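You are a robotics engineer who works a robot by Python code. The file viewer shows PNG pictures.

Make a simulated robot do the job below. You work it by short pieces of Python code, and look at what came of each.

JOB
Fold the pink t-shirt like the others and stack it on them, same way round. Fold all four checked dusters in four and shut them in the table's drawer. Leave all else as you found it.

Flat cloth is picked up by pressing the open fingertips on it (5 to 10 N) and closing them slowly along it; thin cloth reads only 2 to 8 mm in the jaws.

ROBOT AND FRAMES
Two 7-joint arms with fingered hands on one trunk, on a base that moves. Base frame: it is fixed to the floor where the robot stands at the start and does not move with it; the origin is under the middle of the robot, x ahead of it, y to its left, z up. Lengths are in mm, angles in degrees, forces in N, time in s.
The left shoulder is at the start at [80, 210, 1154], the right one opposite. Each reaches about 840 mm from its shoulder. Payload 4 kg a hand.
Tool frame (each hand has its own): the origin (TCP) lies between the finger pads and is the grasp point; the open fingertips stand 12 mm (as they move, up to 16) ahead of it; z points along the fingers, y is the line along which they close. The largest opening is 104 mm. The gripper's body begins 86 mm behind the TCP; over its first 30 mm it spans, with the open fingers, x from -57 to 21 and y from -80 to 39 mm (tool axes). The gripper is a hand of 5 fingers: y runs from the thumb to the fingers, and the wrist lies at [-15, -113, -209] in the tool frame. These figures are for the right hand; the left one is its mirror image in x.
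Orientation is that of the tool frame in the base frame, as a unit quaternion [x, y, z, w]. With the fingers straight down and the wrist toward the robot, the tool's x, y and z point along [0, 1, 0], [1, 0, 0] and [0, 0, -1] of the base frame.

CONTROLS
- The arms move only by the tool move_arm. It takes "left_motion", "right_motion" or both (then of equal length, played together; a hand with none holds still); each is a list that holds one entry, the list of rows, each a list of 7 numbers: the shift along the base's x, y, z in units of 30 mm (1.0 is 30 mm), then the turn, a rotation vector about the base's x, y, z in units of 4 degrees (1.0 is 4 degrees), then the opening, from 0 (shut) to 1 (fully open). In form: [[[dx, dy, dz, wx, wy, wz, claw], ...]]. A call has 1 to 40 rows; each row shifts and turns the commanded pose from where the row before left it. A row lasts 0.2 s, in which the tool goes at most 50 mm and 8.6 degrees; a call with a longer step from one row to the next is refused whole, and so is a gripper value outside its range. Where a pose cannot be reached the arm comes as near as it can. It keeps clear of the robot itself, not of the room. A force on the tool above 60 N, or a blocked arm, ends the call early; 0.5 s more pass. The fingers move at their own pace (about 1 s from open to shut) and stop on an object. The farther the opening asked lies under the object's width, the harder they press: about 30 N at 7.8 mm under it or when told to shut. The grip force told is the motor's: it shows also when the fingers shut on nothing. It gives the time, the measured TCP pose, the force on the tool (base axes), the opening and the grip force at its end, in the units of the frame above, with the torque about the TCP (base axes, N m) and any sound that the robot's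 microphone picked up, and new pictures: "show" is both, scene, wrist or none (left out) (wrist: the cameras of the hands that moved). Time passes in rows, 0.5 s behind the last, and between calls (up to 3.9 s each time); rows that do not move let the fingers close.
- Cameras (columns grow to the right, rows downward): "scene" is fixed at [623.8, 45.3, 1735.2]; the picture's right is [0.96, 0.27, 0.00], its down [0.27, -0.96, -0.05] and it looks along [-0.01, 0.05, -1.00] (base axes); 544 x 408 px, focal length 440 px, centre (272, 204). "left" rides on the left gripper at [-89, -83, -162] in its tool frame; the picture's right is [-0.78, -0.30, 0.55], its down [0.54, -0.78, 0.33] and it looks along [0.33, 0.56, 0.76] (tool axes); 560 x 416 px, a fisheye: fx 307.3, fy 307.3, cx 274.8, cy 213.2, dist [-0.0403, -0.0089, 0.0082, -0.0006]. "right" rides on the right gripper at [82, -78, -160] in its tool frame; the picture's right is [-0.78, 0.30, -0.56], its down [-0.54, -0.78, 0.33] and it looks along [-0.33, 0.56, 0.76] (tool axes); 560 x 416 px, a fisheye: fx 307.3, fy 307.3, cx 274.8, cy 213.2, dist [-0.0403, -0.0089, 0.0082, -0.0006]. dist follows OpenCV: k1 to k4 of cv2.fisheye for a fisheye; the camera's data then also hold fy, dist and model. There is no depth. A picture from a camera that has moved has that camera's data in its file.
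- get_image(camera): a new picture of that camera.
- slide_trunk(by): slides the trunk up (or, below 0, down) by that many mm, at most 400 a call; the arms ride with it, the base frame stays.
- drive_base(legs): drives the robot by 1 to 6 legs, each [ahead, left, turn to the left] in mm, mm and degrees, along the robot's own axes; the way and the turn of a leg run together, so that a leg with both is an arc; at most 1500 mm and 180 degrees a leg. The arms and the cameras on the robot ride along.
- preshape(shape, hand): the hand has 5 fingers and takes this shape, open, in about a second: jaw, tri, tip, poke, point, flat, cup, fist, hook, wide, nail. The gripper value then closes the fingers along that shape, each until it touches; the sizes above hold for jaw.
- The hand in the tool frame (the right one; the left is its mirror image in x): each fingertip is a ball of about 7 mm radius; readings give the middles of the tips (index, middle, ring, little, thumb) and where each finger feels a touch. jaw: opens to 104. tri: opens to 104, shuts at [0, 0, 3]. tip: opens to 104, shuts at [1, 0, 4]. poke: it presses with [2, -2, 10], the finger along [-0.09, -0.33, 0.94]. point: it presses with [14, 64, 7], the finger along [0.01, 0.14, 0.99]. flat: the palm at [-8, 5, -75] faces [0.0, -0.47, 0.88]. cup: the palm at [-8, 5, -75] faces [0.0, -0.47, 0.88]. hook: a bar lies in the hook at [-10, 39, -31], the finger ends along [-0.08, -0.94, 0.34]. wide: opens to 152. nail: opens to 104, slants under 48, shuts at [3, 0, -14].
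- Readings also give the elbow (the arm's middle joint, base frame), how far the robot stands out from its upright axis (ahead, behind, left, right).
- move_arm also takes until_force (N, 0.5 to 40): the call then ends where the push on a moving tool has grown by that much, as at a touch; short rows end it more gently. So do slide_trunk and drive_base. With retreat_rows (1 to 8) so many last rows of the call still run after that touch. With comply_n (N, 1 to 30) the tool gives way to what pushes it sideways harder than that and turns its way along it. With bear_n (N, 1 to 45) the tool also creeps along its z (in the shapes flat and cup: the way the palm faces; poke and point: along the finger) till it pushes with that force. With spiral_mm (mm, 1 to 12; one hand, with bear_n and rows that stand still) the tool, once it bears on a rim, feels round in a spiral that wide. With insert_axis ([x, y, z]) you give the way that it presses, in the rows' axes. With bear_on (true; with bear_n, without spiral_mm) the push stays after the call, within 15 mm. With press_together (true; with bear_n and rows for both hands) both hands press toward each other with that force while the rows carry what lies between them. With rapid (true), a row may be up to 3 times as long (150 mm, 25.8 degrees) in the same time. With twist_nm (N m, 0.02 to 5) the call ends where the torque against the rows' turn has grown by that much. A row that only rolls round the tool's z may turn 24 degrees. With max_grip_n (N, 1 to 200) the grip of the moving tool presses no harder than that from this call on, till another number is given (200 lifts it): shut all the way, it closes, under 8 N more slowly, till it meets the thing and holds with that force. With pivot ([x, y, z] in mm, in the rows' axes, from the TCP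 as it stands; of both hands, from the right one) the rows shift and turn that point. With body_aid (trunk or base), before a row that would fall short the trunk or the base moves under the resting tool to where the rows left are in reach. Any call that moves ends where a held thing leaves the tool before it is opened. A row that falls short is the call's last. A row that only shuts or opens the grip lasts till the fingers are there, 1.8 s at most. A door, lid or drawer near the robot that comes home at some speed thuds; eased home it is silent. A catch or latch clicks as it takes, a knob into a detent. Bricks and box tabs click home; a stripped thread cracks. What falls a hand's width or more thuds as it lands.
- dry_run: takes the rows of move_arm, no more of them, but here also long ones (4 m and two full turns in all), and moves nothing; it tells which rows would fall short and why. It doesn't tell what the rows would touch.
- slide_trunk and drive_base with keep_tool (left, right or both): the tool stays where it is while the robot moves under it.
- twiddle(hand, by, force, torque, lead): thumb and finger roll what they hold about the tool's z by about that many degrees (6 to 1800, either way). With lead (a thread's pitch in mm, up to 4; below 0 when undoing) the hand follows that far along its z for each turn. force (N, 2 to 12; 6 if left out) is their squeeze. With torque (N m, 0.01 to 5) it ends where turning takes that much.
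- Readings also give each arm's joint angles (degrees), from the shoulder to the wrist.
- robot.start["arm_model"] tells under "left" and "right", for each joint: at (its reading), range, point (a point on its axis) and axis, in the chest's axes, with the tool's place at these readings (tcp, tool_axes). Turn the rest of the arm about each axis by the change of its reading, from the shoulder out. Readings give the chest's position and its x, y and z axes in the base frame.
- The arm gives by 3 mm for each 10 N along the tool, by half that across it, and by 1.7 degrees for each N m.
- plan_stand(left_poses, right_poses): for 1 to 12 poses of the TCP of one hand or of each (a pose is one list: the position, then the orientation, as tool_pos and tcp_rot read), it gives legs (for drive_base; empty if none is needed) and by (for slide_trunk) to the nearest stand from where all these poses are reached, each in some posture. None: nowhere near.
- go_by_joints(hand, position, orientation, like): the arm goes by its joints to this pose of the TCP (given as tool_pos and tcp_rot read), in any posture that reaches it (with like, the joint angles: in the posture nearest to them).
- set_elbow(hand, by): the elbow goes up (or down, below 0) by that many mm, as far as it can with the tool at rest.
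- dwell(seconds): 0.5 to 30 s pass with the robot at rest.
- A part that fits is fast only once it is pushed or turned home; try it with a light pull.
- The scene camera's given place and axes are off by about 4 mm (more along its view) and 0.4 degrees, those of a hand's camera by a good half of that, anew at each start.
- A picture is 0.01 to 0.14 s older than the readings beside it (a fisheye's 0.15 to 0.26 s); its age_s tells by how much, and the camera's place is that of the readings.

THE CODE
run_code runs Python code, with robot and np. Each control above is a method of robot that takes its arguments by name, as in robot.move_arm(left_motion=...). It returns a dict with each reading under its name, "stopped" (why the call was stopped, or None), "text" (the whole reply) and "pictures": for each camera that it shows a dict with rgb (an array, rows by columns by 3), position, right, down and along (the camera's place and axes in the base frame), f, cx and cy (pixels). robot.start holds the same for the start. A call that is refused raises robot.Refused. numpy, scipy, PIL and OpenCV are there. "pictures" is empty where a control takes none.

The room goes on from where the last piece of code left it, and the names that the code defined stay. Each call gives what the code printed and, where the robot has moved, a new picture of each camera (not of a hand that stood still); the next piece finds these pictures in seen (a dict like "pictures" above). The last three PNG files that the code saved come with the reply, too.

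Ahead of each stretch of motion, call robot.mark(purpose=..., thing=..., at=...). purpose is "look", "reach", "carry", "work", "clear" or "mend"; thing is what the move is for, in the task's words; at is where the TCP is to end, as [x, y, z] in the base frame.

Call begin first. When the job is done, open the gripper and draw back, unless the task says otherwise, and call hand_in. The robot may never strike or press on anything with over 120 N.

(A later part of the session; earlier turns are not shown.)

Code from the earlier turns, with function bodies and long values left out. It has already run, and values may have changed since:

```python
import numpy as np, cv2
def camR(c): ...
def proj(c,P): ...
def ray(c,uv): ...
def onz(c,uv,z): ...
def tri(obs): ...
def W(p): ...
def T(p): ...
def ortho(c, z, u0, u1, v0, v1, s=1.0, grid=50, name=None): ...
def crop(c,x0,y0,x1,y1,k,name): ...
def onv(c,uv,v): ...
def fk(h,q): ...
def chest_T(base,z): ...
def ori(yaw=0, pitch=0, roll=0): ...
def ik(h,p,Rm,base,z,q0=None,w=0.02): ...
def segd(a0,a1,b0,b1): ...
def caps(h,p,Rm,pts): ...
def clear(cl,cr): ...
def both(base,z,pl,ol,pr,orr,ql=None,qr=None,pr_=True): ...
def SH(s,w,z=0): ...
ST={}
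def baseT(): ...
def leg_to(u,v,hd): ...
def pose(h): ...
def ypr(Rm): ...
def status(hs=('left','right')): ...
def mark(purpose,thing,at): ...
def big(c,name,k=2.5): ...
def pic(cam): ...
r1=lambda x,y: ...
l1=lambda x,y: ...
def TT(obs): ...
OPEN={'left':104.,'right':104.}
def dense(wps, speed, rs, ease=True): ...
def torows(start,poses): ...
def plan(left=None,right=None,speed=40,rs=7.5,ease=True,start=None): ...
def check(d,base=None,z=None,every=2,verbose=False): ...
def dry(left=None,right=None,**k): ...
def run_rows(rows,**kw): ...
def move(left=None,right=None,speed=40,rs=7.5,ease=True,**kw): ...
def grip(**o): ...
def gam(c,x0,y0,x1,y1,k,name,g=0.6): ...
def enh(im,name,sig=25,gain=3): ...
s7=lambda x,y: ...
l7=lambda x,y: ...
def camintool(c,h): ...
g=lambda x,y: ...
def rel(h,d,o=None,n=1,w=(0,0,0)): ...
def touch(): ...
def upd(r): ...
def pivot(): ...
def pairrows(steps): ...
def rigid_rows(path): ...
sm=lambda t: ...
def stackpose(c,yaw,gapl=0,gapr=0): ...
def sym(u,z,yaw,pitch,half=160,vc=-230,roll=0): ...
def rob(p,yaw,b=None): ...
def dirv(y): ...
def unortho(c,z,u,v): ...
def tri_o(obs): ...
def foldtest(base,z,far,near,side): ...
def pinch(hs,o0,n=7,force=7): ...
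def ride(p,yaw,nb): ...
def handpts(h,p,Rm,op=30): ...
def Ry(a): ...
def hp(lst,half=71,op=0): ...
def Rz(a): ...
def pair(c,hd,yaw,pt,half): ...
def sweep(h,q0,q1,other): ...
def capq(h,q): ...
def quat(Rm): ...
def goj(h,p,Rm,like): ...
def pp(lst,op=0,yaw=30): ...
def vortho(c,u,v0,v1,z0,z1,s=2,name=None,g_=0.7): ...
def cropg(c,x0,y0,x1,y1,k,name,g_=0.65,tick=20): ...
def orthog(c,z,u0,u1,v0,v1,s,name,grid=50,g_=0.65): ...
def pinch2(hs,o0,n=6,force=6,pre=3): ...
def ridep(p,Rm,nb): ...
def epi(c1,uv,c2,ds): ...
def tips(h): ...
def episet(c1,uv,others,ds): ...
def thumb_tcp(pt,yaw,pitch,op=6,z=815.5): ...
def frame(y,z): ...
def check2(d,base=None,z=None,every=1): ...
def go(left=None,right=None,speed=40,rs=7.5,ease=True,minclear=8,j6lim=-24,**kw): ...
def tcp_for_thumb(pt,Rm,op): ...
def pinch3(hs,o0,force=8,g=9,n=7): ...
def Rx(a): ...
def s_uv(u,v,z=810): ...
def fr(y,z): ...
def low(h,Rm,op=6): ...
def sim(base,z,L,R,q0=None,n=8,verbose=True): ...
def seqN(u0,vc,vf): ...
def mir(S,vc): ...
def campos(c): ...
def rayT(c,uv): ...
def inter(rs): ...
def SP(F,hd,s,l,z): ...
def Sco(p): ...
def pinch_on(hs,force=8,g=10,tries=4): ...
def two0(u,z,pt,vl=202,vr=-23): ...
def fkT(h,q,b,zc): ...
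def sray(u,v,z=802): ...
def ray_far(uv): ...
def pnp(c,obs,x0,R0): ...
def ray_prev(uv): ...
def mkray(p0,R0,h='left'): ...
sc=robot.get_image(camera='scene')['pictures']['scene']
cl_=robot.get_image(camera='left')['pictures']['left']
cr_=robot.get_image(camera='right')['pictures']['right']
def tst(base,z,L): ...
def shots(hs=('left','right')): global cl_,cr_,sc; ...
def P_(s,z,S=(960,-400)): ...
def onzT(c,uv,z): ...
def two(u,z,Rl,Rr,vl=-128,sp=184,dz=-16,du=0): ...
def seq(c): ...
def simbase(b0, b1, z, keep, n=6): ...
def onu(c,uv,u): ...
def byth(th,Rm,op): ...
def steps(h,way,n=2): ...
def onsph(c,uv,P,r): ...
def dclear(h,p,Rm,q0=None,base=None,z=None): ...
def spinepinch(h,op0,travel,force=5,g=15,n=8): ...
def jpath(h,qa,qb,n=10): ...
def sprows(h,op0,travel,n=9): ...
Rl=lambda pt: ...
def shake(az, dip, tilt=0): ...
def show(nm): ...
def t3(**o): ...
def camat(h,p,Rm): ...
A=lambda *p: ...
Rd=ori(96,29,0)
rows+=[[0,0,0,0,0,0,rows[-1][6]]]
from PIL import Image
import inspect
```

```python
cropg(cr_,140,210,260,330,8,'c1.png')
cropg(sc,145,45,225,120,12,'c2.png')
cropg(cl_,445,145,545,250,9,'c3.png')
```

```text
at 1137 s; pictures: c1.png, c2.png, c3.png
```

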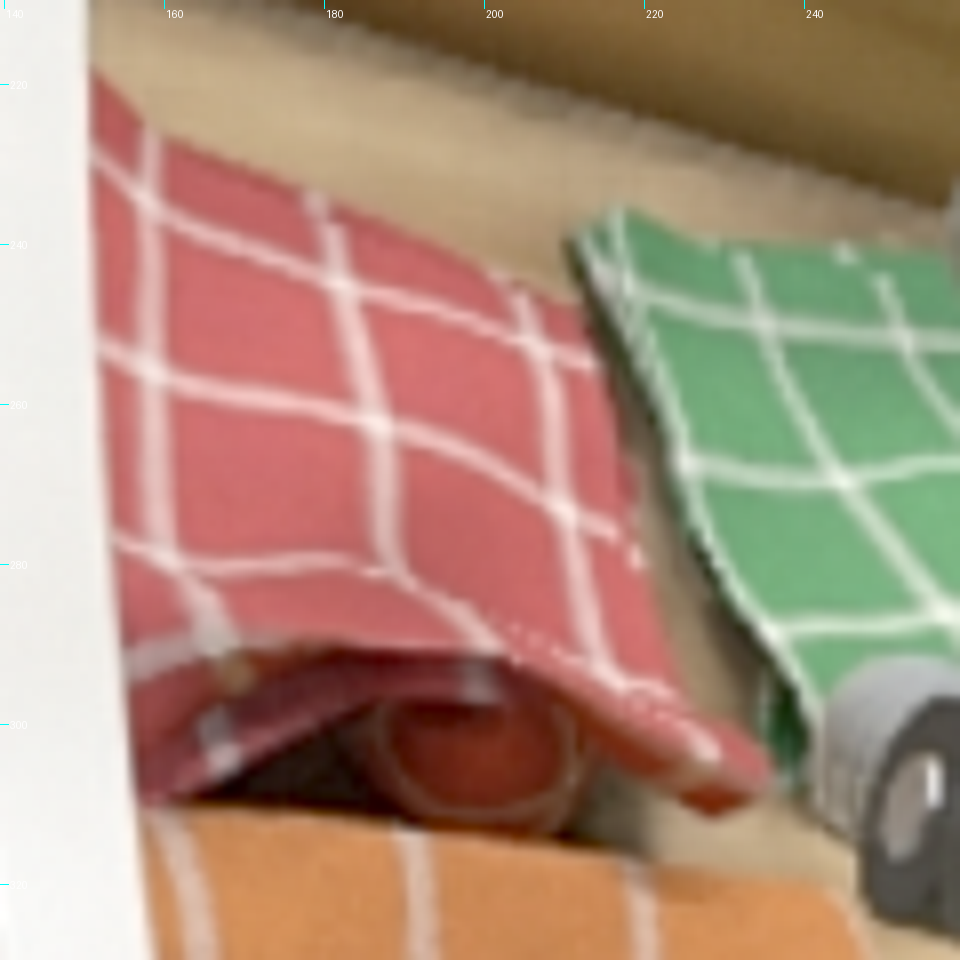

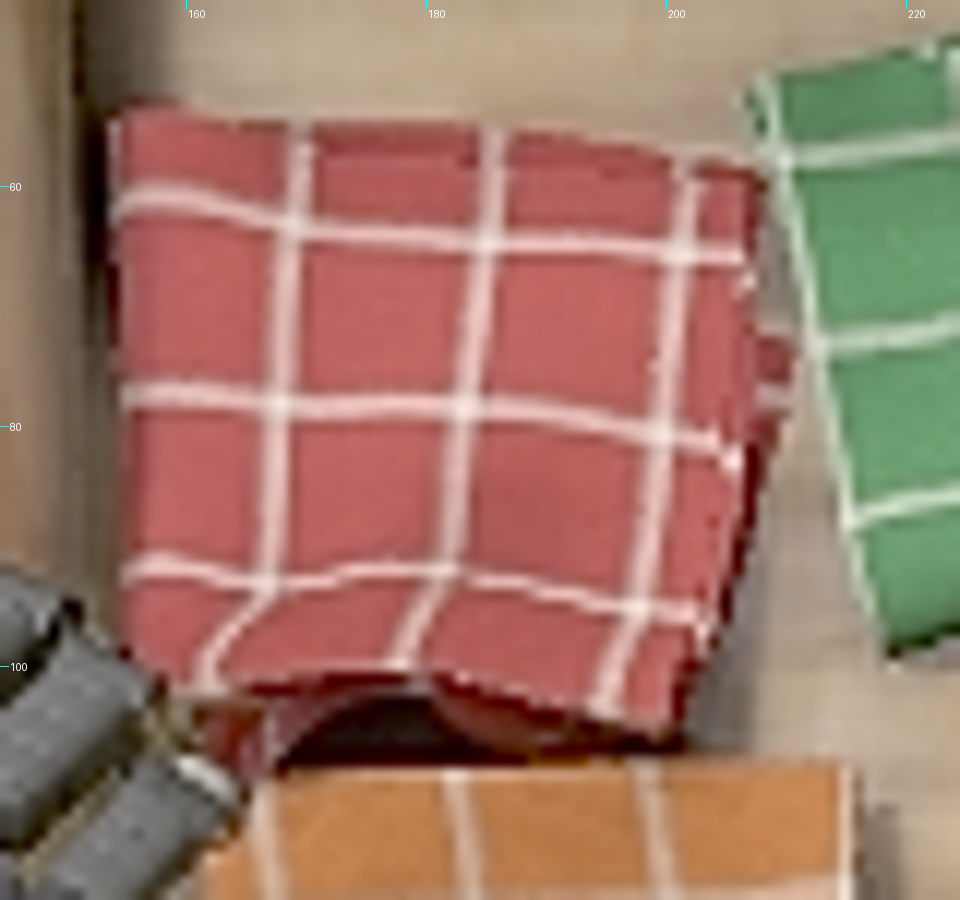

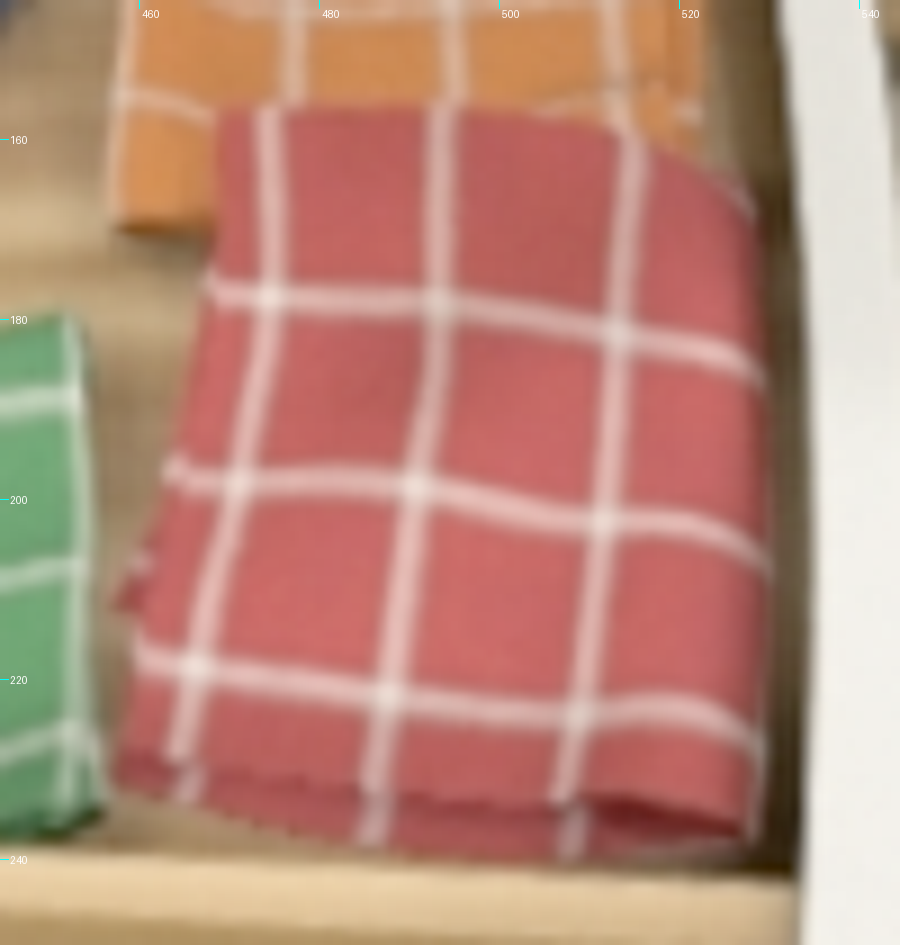

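```python
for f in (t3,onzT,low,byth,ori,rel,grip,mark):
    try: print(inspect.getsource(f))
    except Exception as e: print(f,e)
print('bottom stripe1',t3(r=(167.5,303),s=(166.5,106)))
print('top stripe1 edge',t3(r=(168,291),s=(162,101)))
print('top stripe2 edge',t3(r=(200,290),s=(178,100),l=(493.5,156.5)))
print('top stripe3 edge',t3(r=(228,303),s=(195,104),l=(474.5,156.5)))
print('x11',t3(r=(160,279.5),s=(167,93),l=(513,182)))
print('x21',t3(r=(188.5,281),s=(181.5,92),l=(493.5,178)))
print('x31',t3(r=(216,294.5),s=(197.5,95),l=(474.5,177.5)))
print('x12',t3(r=(159,256),s=(167.5,78.5),l=(511.5,202.5)))
print('x22',t3(r=(186.5,263),s=(183,78.5),l=(490.5,198.5)))
print('x32',t3(r=(209.5,274),s=(199.5,81),l=(471,198)))
print('orange corner',t3(r=(248,320),s=(215,108),l=(457.5,169)))
for px in [(165,108.5),(175,108.5),(185,108.5)]: print('orange edge',onzT(sc,px,698) if False else '')
```

```text
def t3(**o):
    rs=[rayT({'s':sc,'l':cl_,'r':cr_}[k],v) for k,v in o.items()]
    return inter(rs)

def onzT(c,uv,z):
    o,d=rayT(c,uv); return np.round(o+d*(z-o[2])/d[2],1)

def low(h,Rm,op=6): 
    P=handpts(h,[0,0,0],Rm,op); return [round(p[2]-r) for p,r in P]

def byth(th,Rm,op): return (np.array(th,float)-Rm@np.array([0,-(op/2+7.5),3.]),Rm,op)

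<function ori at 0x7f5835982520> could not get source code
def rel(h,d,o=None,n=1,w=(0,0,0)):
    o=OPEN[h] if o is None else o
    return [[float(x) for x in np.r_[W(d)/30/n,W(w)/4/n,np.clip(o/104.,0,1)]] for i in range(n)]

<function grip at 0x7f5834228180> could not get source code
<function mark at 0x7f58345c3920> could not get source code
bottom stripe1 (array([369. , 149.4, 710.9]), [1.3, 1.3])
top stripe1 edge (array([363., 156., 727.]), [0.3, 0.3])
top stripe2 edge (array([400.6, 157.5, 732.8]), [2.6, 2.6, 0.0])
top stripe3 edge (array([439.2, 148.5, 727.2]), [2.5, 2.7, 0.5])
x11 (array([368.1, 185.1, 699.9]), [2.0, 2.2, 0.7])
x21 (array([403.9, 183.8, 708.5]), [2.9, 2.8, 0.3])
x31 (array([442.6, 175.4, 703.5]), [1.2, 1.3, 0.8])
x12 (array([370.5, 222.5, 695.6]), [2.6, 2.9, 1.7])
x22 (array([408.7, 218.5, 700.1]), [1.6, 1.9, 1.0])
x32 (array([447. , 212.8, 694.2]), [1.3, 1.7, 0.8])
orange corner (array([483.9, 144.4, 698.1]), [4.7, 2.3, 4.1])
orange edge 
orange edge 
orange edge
at 1137 s; pictures: none, as the robot has not moved
```

```python
def onv(c,uv,v):
    o,d=rayT(c,uv); return np.round(o+d*(v-o[1])/d[1],1)
for nm,px in dict(bot=(200,313),right=(212,302),left=(186.5,303),top=(199,295),archL=(163,310),archM=(178,300)).items():
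    print(nm,[onv(cr_,px,v) for v in (145,152,160,170)])
for px in [(180,102),(183,105),(186,106.5),(191,107),(196,107),(168,106),(172,103),(176,102)]: print('s',px,onzT(sc,px,685),onzT(sc,px,710))
print('orange edge',t3(r=(191,313),s=(182.5,108.7)),t3(r=(161,311),s=(166.5,108.7)),t3(r=(219,317),s=(198.5,108.3)))
print(ST['right_joint angles'],OPEN)
for yaw in (70,80,90,100):
  for pit in (15,26,35):
    Rm=ori(yaw,pit,0); p,_,_=byth((385,160,690),Rm,30)
    print(yaw,pit,np.round(p),dclear('right',p,Rm))
```

```text
bot [array([411.3, 145. , 707.5]), array([419.9, 152. , 694.6]), array([429.8, 160. , 679.9]), array([442.2, 170. , 661.6])]
right [array([410.9, 145. , 735.7]), array([419.5, 152. , 724.2]), array([429.4, 160. , 711. ]), array([441.7, 170. , 694.6])]
left [array([383.7, 145. , 726.7]), array([391. , 152. , 714.7]), array([399.4, 160. , 701.1]), array([409.9, 170. , 684. ])]
top [array([388.4, 145. , 746.3]), array([395.9, 152. , 735.3]), array([404.6, 160. , 722.7]), array([415.4, 170. , 707. ])]
archL [array([365.5, 145. , 704.1]), array([372. , 152. , 691.1]), array([379.4, 160. , 676.2]), array([388.6, 170. , 657.7])]
archM [array([371.6, 145. , 730.5]), array([378.3, 152. , 718.7]), array([386.1, 160. , 705.3]), array([395.8, 170. , 688.5])]
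s (180, 102) [396.5 164.3 685. ] [401.5 156.8 710. ]
s (183, 105) [403.5 156.6 685. ] [408.4 149.4 710. ]
s (186, 106.5) [410.7 152.7 685. ] [415.4 145.5 710. ]
s (191, 107) [422.8 151.  685. ] [427.2 143.9 710. ]
s (196, 107) [434.9 150.5 685. ] [439.  143.4 710. ]
s (168, 106) [367.2 155.5 685. ] [372.9 148.3 710. ]
s (172, 103) [377.  162.5 685. ] [382.5 155.2 710. ]
s (176, 102) [386.8 164.6 685. ] [392.  157.2 710. ]
orange edge (array([404.2, 145.7, 699.6]), [2.2, 2.2]) (array([366.1, 146.1, 697.7]), [0.7, 0.7]) (array([442.8, 144.3, 700.2]), [1.4, 1.4])
[39.0, 8.7, -17.1, 107.5, 66.9, -98.2, -65.6] {'left': 29.999999999999996, 'right': 29.999999999999996}
70 15 [392. 180. 699.] ({'front': (11, 'wrist'), 'Lwall': (121, 'hand'), 'Rwall': (86, 'fore'), 'table': (187, 'hand')}, [24, 9, -29, 80, 54, -69, -76], 0)
70 26 [391. 178. 703.] ({'front': (-2, 'wrist'), 'Lwall': (132, 'fing'), 'Rwall': (47, 'fore'), 'table': (192, 'hand')}, [27, 7, -25, 76, 67, -70, -89], 0)
70 35 [391. 176. 705.] ({'front': (-17, 'wrist'), 'Lwall': (134, 'fing'), 'Rwall': (12, 'fore'), 'table': (195, 'hand')}, [29, 7, -23, 71, 78, -73, -99], 0)
80 15 [389. 181. 699.] ({'front': (20, 'wrist'), 'Lwall': (118, 'hand'), 'Rwall': (82, 'fore'), 'table': (189, 'hand')}, [23, 14, -29, 74, 58, -76, -82], 0)
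80 26 [388. 179. 703.] ({'front': (11, 'wrist'), 'Lwall': (130, 'fing'), 'Rwall': (44, 'fore'), 'table': (191, 'hand')}, [25, 13, -25, 69, 70, -78, -93], 0)
80 35 [388. 176. 705.] ({'front': (-3, 'fore'), 'Lwall': (132, 'fing'), 'Rwall': (9, 'fore'), 'table': (193, 'hand')}, [25, 14, -22, 63, 79, -81, -102], 0)
90 15 [385. 181. 699.] ({'front': (24, 'hand'), 'Lwall': (115, 'hand'), 'Rwall': (81, 'fore'), 'table': (188, 'wrist')}, [20, 20, -29, 69, 62, -82, -89], 0)
90 26 [385. 179. 703.] ({'front': (19, 'cam'), 'Lwall': (128, 'hand'), 'Rwall': (44, 'fore'), 'table': (188, 'wrist')}, [22, 20, -25, 62, 72, -85, -98], 0)
90 35 [385. 177. 705.] ({'front': (-2, 'cam'), 'Lwall': (130, 'fing'), 'Rwall': (8, 'fore'), 'table': (184, 'fore')}, [21, 21, -21, 55, 79, -88, -106], 0)
100 15 [381. 181. 699.] ({'front': (21, 'hand'), 'Lwall': (113, 'hand'), 'Rwall': (83, 'fore'), 'table': (172, 'fore')}, [18, 25, -30, 62, 64, -88, -95], 0)
100 26 [382. 179. 703.] ({'front': (19, 'cam'), 'Lwall': (126, 'hand'), 'Rwall': (47, 'fore'), 'table': (158, 'fore')}, [18, 26, -25, 54, 73, -91, -104], 0)
100 35 [382. 176. 705.] ({'front': (-1, 'cam'), 'Lwall': (129, 'fing'), 'Rwall': (11, 'fore'), 'table': (151, 'fore')}, [17, 28, -20, 45, 79, -95, -111], 0)
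at 1137 s; pictures: none, as the robot has not moved
```

```python
Rm=ori(90,22,0)
w1=byth((383,131,748),Rm,40); w2=byth((383,147,713),Rm,40); w3=byth((383,160,694),Rm,28)
for w in (w1,w2,w3): print(np.round(w[0]),dclear('right',w[0],Rm),low('right',Rm,w[2]))
mark('mend','red checked duster: free its rolled-under corner',w3[0])
ok=go(right=[w1],speed=30) if False else None
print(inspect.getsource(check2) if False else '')
rows,d=plan(None,[w1,w2],30,7.5,True); print(check2(d))
```

```text
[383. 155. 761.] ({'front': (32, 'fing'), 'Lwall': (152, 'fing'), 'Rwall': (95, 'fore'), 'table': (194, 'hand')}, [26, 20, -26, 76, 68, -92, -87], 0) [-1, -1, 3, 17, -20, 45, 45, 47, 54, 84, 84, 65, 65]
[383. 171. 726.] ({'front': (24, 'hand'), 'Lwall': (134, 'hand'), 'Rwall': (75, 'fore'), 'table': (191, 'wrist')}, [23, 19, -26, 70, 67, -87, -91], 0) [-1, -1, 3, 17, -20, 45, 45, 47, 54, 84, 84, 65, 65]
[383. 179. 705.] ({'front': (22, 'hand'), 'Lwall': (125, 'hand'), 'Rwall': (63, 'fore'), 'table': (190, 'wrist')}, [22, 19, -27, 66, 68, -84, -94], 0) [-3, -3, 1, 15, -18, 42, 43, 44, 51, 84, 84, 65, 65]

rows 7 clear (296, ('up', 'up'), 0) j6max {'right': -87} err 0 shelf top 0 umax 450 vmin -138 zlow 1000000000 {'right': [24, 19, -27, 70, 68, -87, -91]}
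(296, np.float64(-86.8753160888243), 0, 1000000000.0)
at 1137 s; pictures: none, as the robot has not moved
```

```python
ok=go(right=[w1,w2,w3],speed=22)
print(ok,pose('right')[0]); shots()
cropg(cr_,150,190,350,380,5,'c1.png')
cropg(sc,135,45,235,135,10,'c2.png')
cropg(cl_,430,120,550,250,7,'c3.png')
```

```text
rows 10 clear (296, ('up', 'up'), 0) j6max {'right': -84} err 0 shelf top 0 umax 450 vmin -140 zlow 1000000000 {'right': [23, 19, -28, 66, 68, -84, -94]}
  >> right joints allow a turn about the tool's z of: [240.0, -110.0] | stops so far: 1
True [382.1 178.5 704.1]
at 1139 s; pictures: scene, right, c1.png, c2.png, c3.png
```

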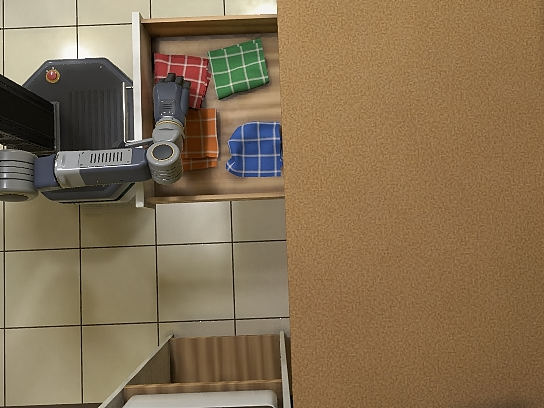

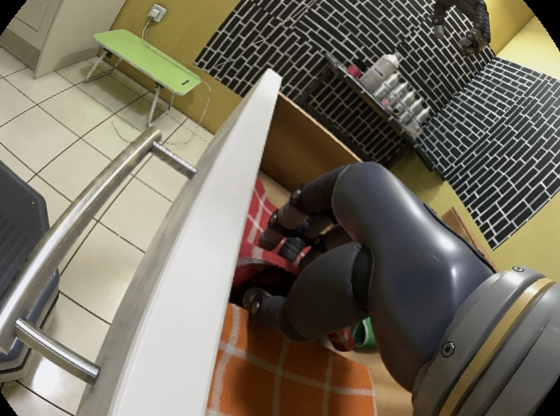

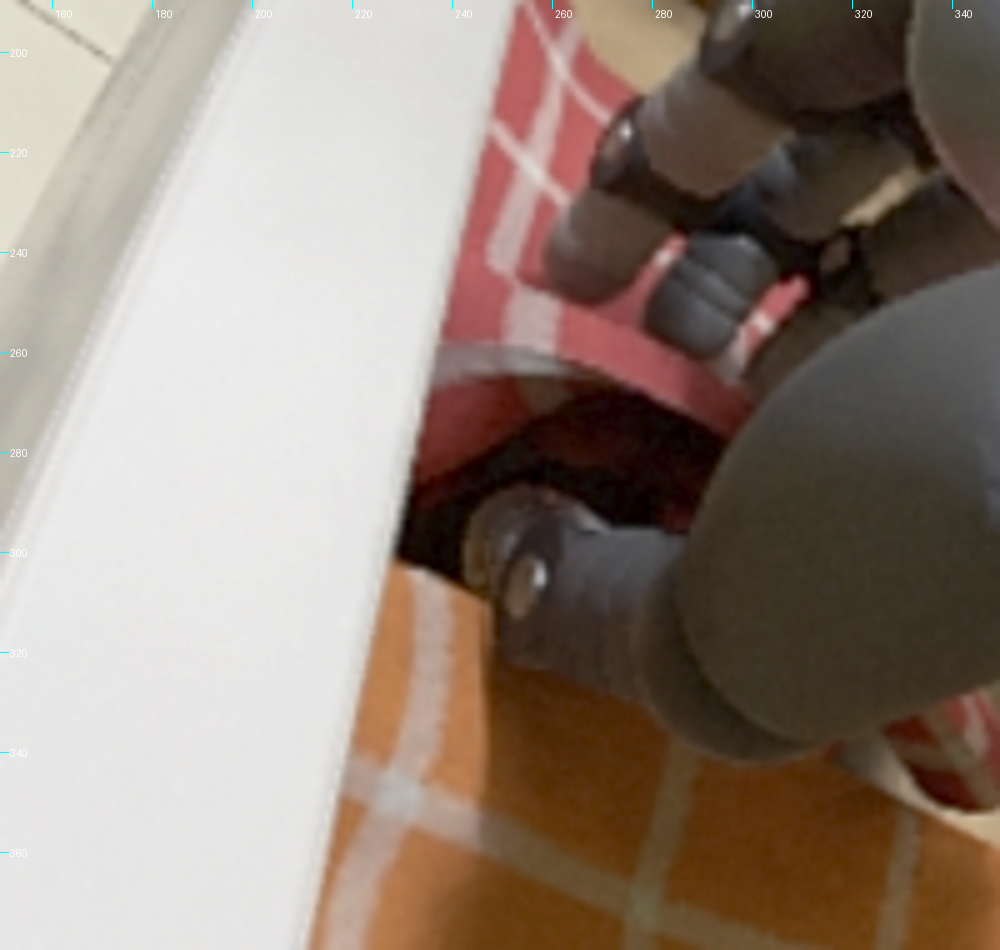

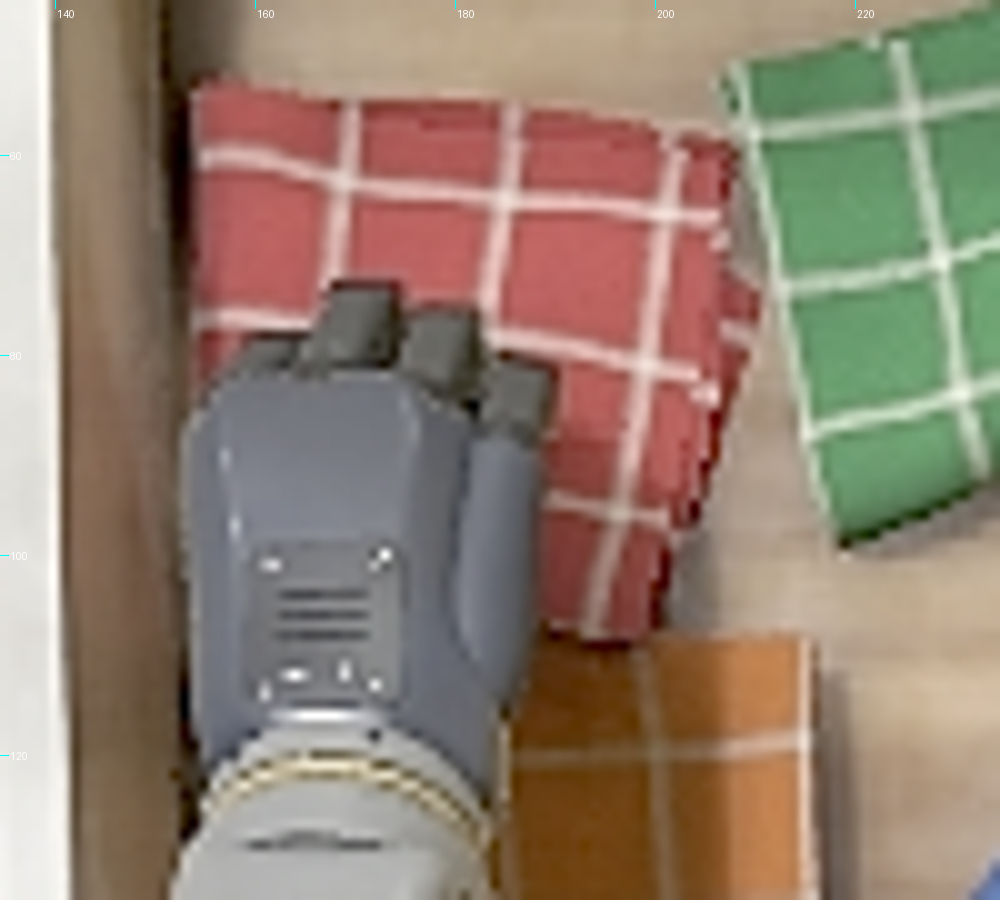

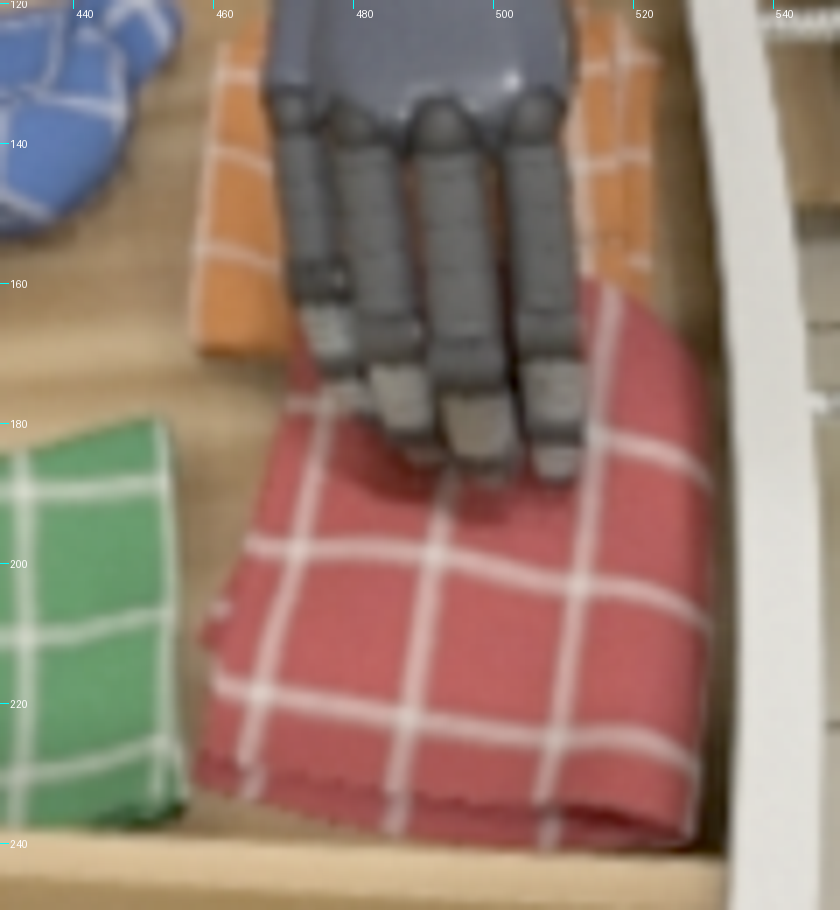

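```python
c1=byth((383,169,694),Rm,6)
rows=steps('right',[c1],4)+rel('right',(0,0,0),0,2)
r=upd(robot.move_arm(right_motion=[rows],max_grip_n=14)); OPEN['right']=0
print([l for l in r['text'].split('\n') if l.startswith('right_') and ('open' in l or 'grip' in l or 'touch' in l or 'force' in l)], r['stopped'])
print(pose('right')[0])
```

```text
['right_ft_force: [-2.8, 2.4, -0.7]', 'right_mean force: [-2.78, 2.44, -0.61]', 'right_grip_force: 13.7'] None
[383.5 177.6 701.7]
at 1142 s; pictures: scene, right
```

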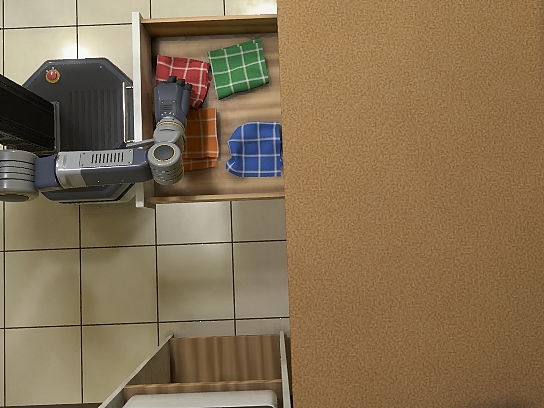

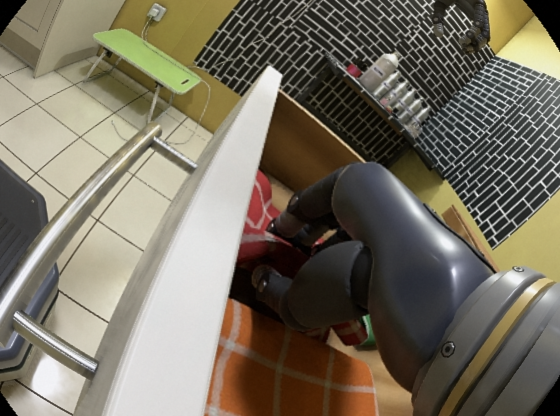

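```python
print(r['text']); shots()
cropg(cr_,200,190,380,370,5,'c1.png')
cropg(sc,135,45,235,135,10,'c2.png')
cropg(cl_,430,120,550,250,7,'c3.png')
```

```text
t: 1142.2
left_tool_pos: [304.6, 622.0, 985.2]
left_tcp_rot: [0.854, 0.49, 0.086, 0.151]
left_ft_force: [2.4, -1.9, 0.0]
left_mean force: [2.32, -1.84, 0.07]
left_wrist_torque: [0.6, 0.48, -0.04]
left_width: 29.7
left_grip_force: 0.0
left_shape: jaw
left_fingertips: [[-5.4, 21.9, 2.8], [11.8, 22.0, 4.5], [27.5, 23.1, 1.2], [43.5, 25.4, -11.7], [1.6, -24.0, 2.7]]
left_joint angles: [36.3, 43.3, -8.7, 89.4, 62.7, -100.5, -46.3]
left_elbow: [-0.0, 583.0, 929.0]
right_tool_pos: [310.9, 286.3, 701.7]
right_tcp_rot: [-0.154, 0.969, 0.189, -0.033]
right_ft_force: [-2.8, 2.4, -0.7]
right_mean force: [-2.78, 2.44, -0.61]
right_wrist_torque: [-0.15, -0.32, -0.12]
right_width: 13.6
right_grip_force: 13.7
right_shape: jaw
right_fingertips: [[5.7, 13.8, 3.4], [-11.6, 12.0, 2.0], [-27.8, 11.5, 0.7], [-41.6, 12.8, -12.3], [1.9, -4.7, -0.2]]
right_joint angles: [24.6, 18.8, -29.2, 66.4, 68.6, -84.6, -94.8]
right_elbow: [101.0, 8.0, 871.0]
right joints allow a turn about the tool's z of: [240.0, -110.0]
trunk travel left (down, up): [-536.0, 304.0]
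robot x, y, heading: [-119.5, 197.7, 18.3]
stands out: [590.0, 270.0, 460.0, 300.0]
chest position: [-116.6, 202.6, 1160.4]
chest axes: [[0.9501, 0.3119, -0.0024], [-0.3119, 0.9501, -0.0005], [0.0021, 0.0013, 1.0]]
stops so far: 1
at 1142 s; pictures: c1.png, c2.png, c3.png
```

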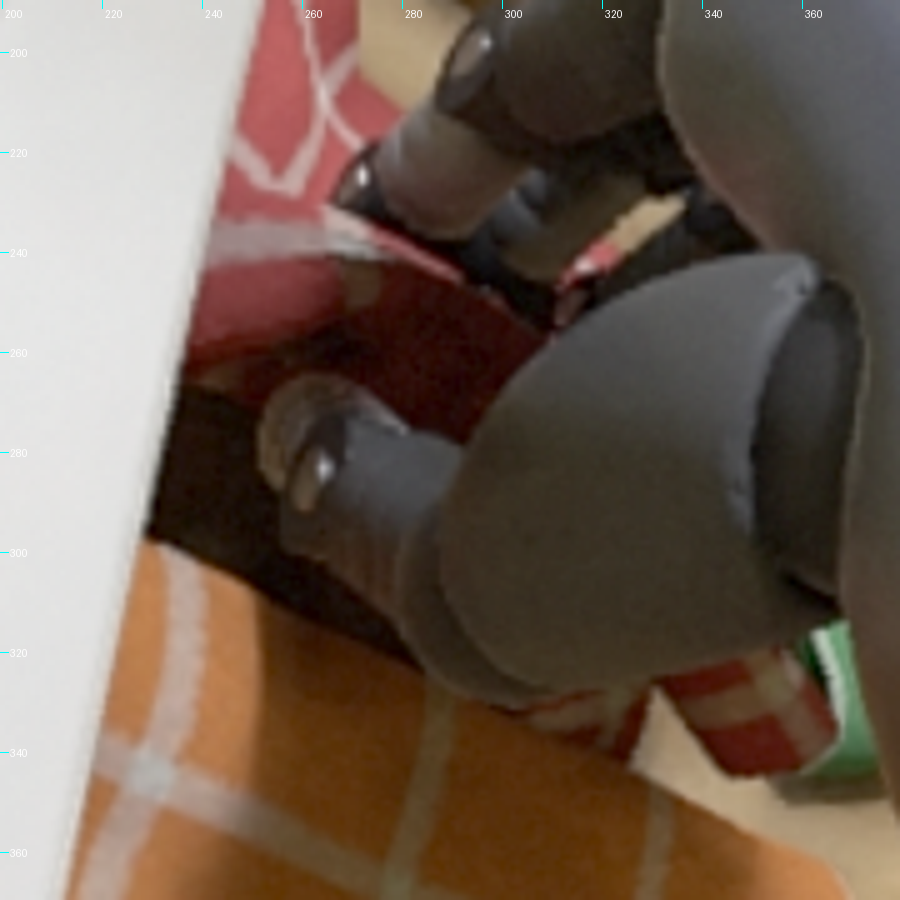

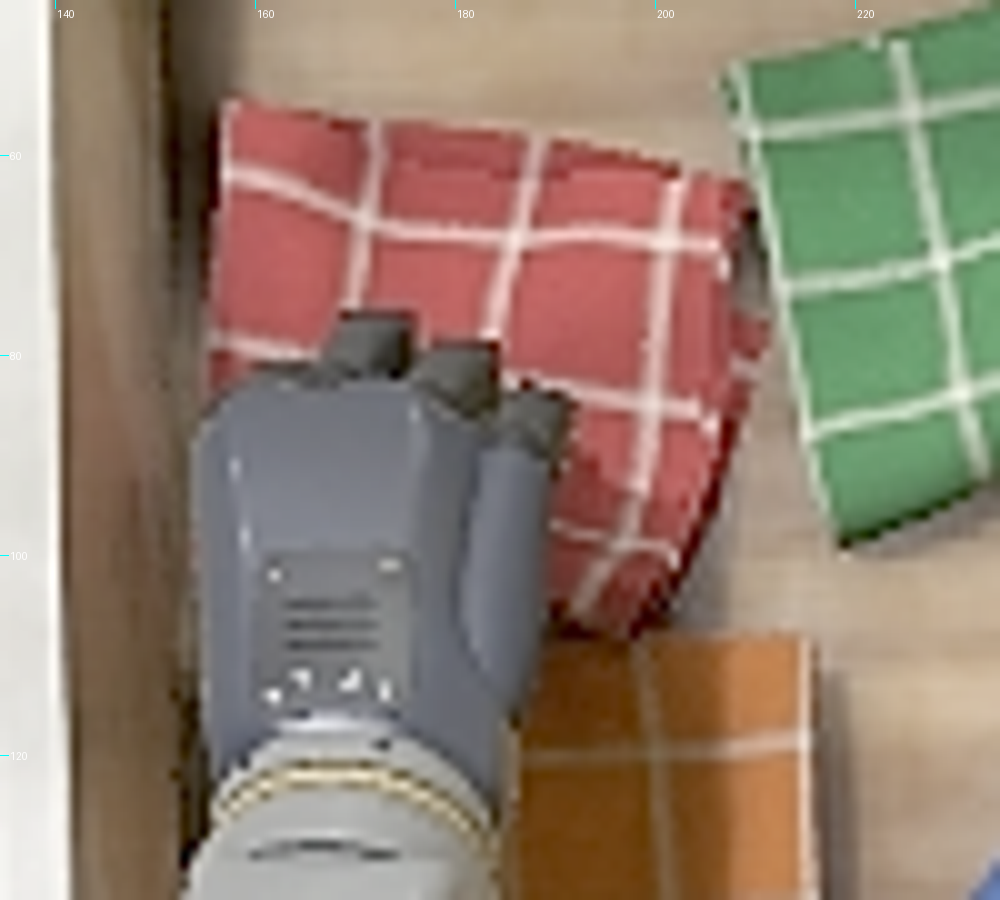

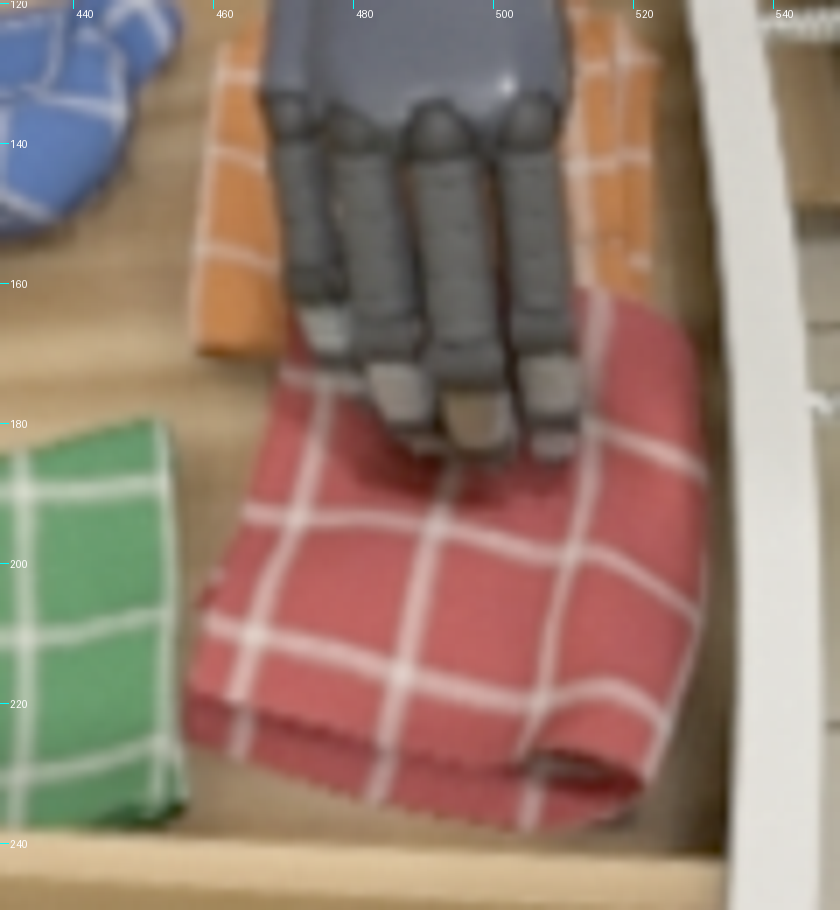

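```python
mark('mend','red checked duster: lift its edge so the corner unrolls',(383,196,752))
rows=steps('right',[(A(383,183,725),Rm,0),(A(383,196,752),Rm,0)],3)
r=upd(robot.move_arm(right_motion=[rows])); print(r['stopped'],ST['right_width'],pose('right')[0]); shots()
cropg(cr_,200,190,400,400,5,'c1.png')
cropg(sc,135,40,235,135,10,'c2.png')
cropg(cl_,430,120,550,250,7,'c3.png')
```

```text
None 11.8 [383.  196.  751.3]
at 1144 s; pictures: scene, right, c1.png, c2.png, c3.png
```

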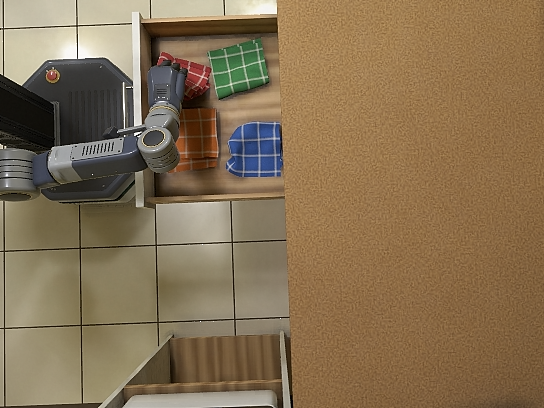

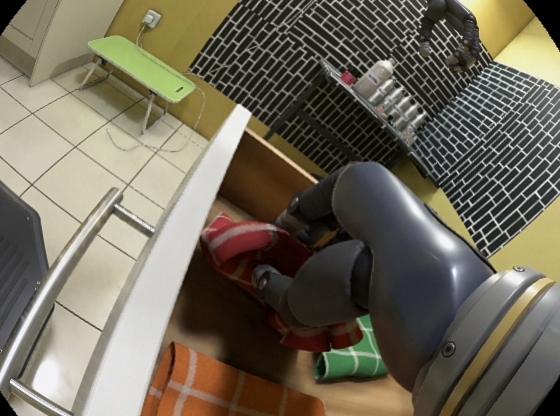

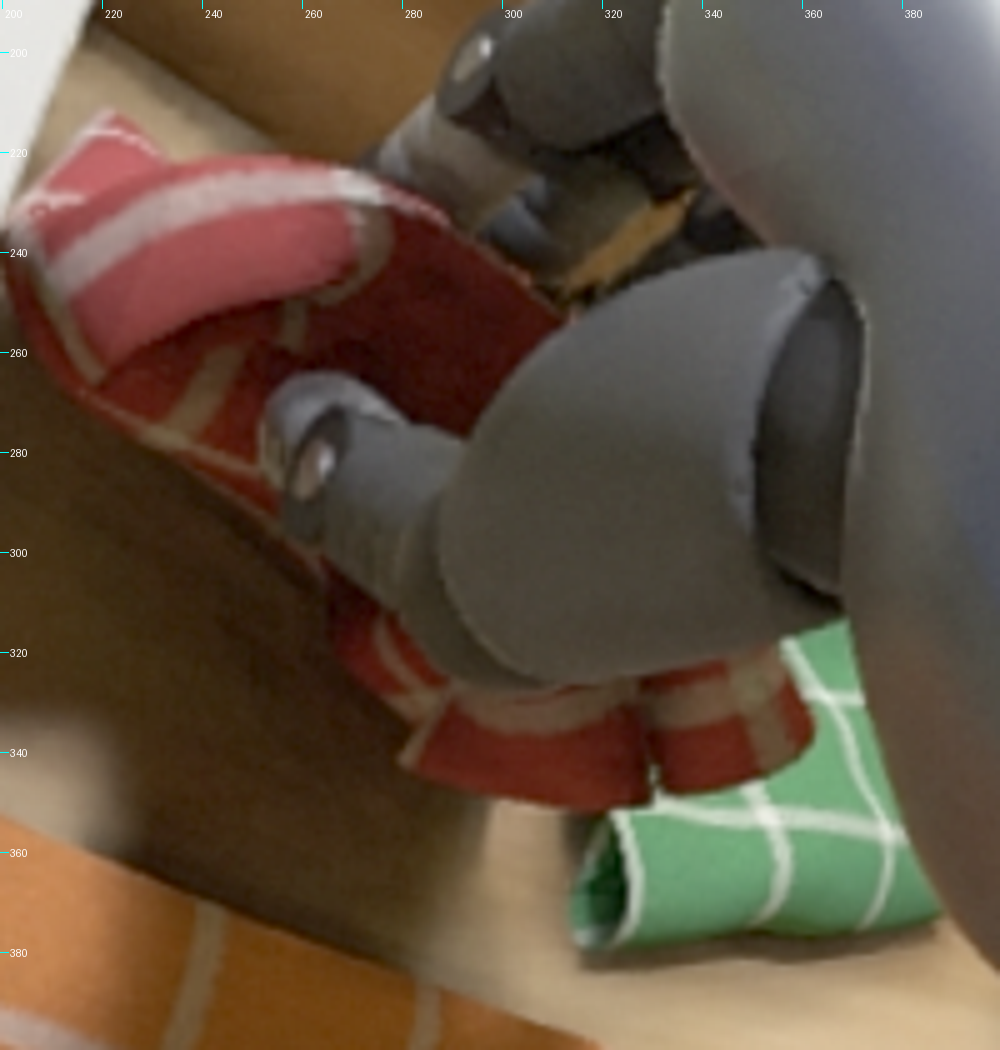

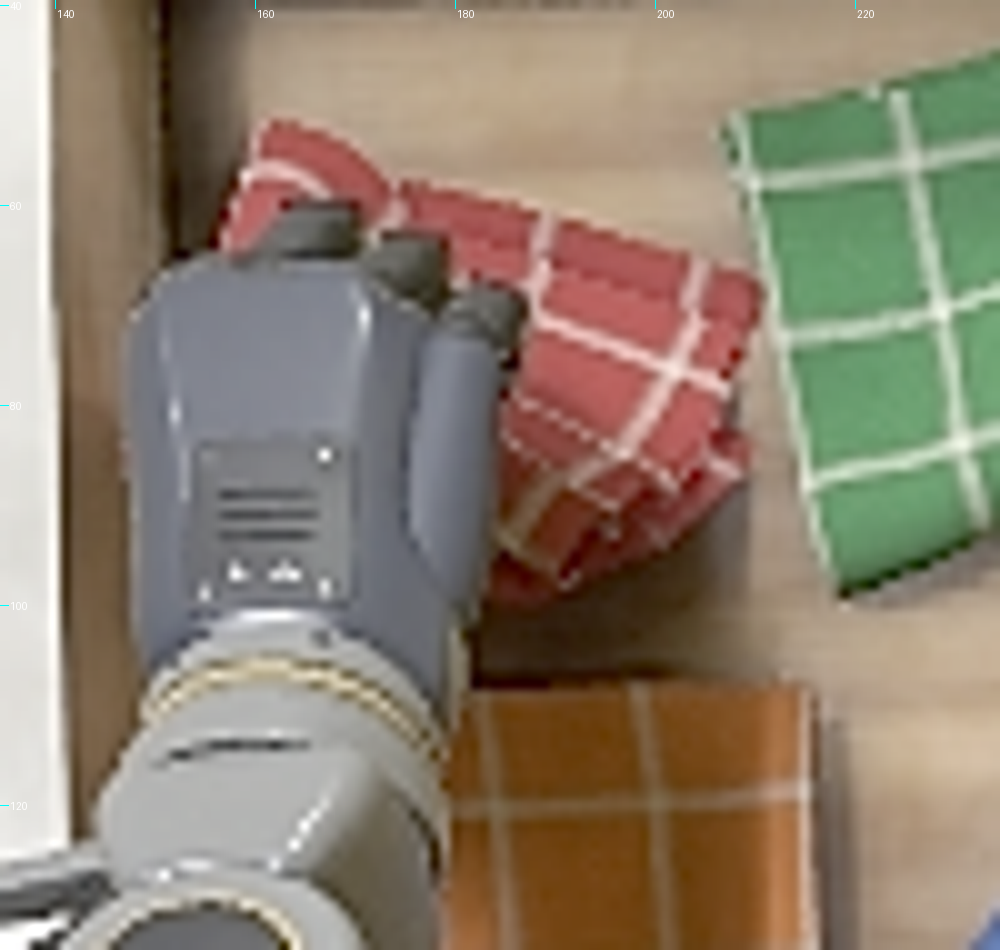

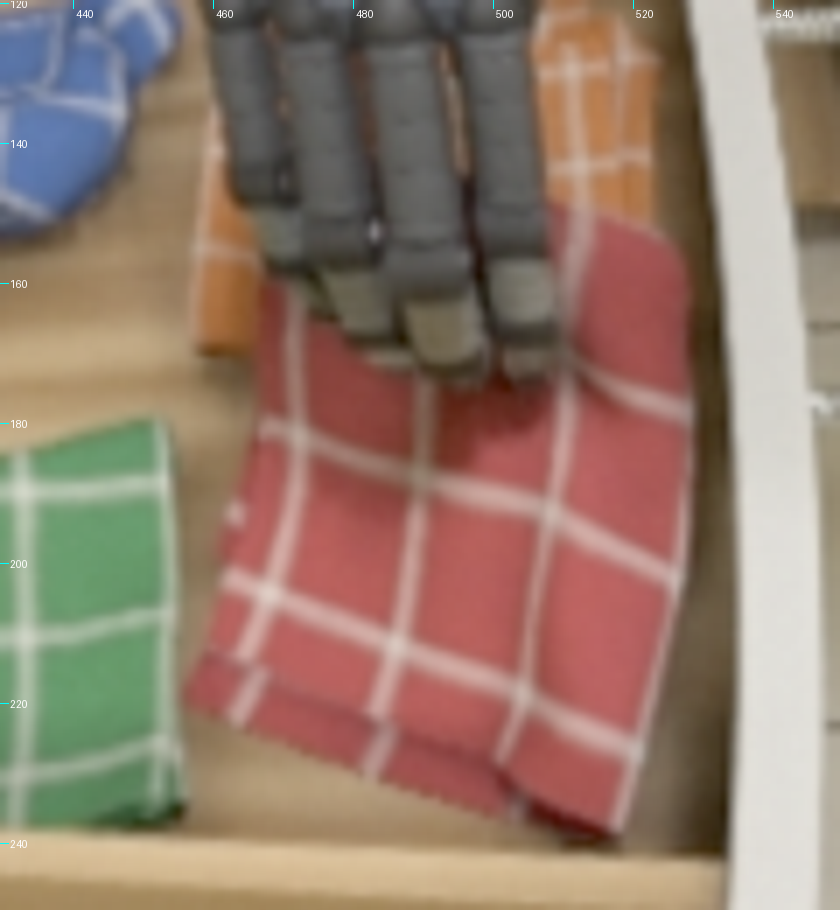

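```python
for nm,px in dict(tip=(280,343),tip2=(289,329),mid=(305,350),out=(329,350),topcorner=(362,335),topcorner2=(332,348),side=(266,320)).items():
    print(nm,[onv(cr_,px,v) for v in (160,170,180,190,200)])
for px in [(183,99.5),(190,99),(200,95),(209,87),(191,98),(196,93),(185,93.5)]: print('s',px,[onzT(sc,px,z) for z in (690,720,750)])
print(t3(r=(358,341),s=(190.5,97.5)))
cropg(cr_,250,290,380,370,8,'c1.png'); cropg(sc,175,70,215,110,22,'c2.png')
```

```text
tip [array([407.3, 160. , 735. ]), array([418.2, 170. , 720.8]), array([429.1, 180. , 706.6]), array([440.1, 190. , 692.4]), array([451. , 200. , 678.2])]
tip2 [array([400.1, 160. , 752. ]), array([410.2, 170. , 739.6]), array([420.3, 180. , 727.2]), array([430.5, 190. , 714.8]), array([440.6, 200. , 702.4])]
mid [array([425.3, 160. , 738.8]), array([438.1, 170. , 725. ]), array([450.9, 180. , 711.2]), array([463.6, 190. , 697.4]), array([476.4, 200. , 683.6])]
out [array([437.2, 160. , 749. ]), array([451.2, 170. , 736.3]), array([465.2, 180. , 723.6]), array([479.2, 190. , 710.9]), array([493.3, 200. , 698.2])]
topcorner [array([438.8, 160. , 775.4]), array([453. , 170. , 765.5]), array([467.2, 180. , 755.5]), array([481.4, 190. , 745.5]), array([495.5, 200. , 735.5])]
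topcorner2 [array([436.6, 160. , 752.3]), array([450.6, 170. , 739.9]), array([464.5, 180. , 727.5]), array([478.5, 190. , 715.1]), array([492.4, 200. , 702.7])]
side [array([384.5, 160. , 750.3]), array([393. , 170. , 737.7]), array([401.5, 180. , 725.1]), array([410.1, 190. , 712.5]), array([418.6, 200. , 699.9])]
s (183, 99.5) [array([404.9, 168.6, 690. ]), array([410.7, 159.6, 720. ]), array([416.5, 150.5, 750. ])]
s (190, 99) [array([421.8, 169.2, 690. ]), array([427.1, 160.1, 720. ]), array([432.5, 151. , 750. ])]
s (200, 95) [array([446.2, 178.1, 690. ]), array([450.8, 168.8, 720. ]), array([455.4, 159.4, 750. ])]
s (209, 87) [array([468.5, 196.9, 690. ]), array([472.5, 187. , 720. ]), array([476.5, 177.1, 750. ])]
s (191, 98) [array([424.3, 171.6, 690. ]), array([429.5, 162.4, 720. ]), array([434.8, 153.3, 750. ])]
s (196, 93) [array([436.7, 183.4, 690. ]), array([441.6, 173.9, 720. ]), array([446.5, 164.4, 750. ])]
s (185, 93.5) [array([410.1, 183.1, 690. ]), array([415.8, 173.6, 720. ]), array([421.4, 164.1, 750. ])]
(array([436.2, 151.1, 773.6]), [3.9, 3.9])
at 1144 s; pictures: c1.png, c2.png
```

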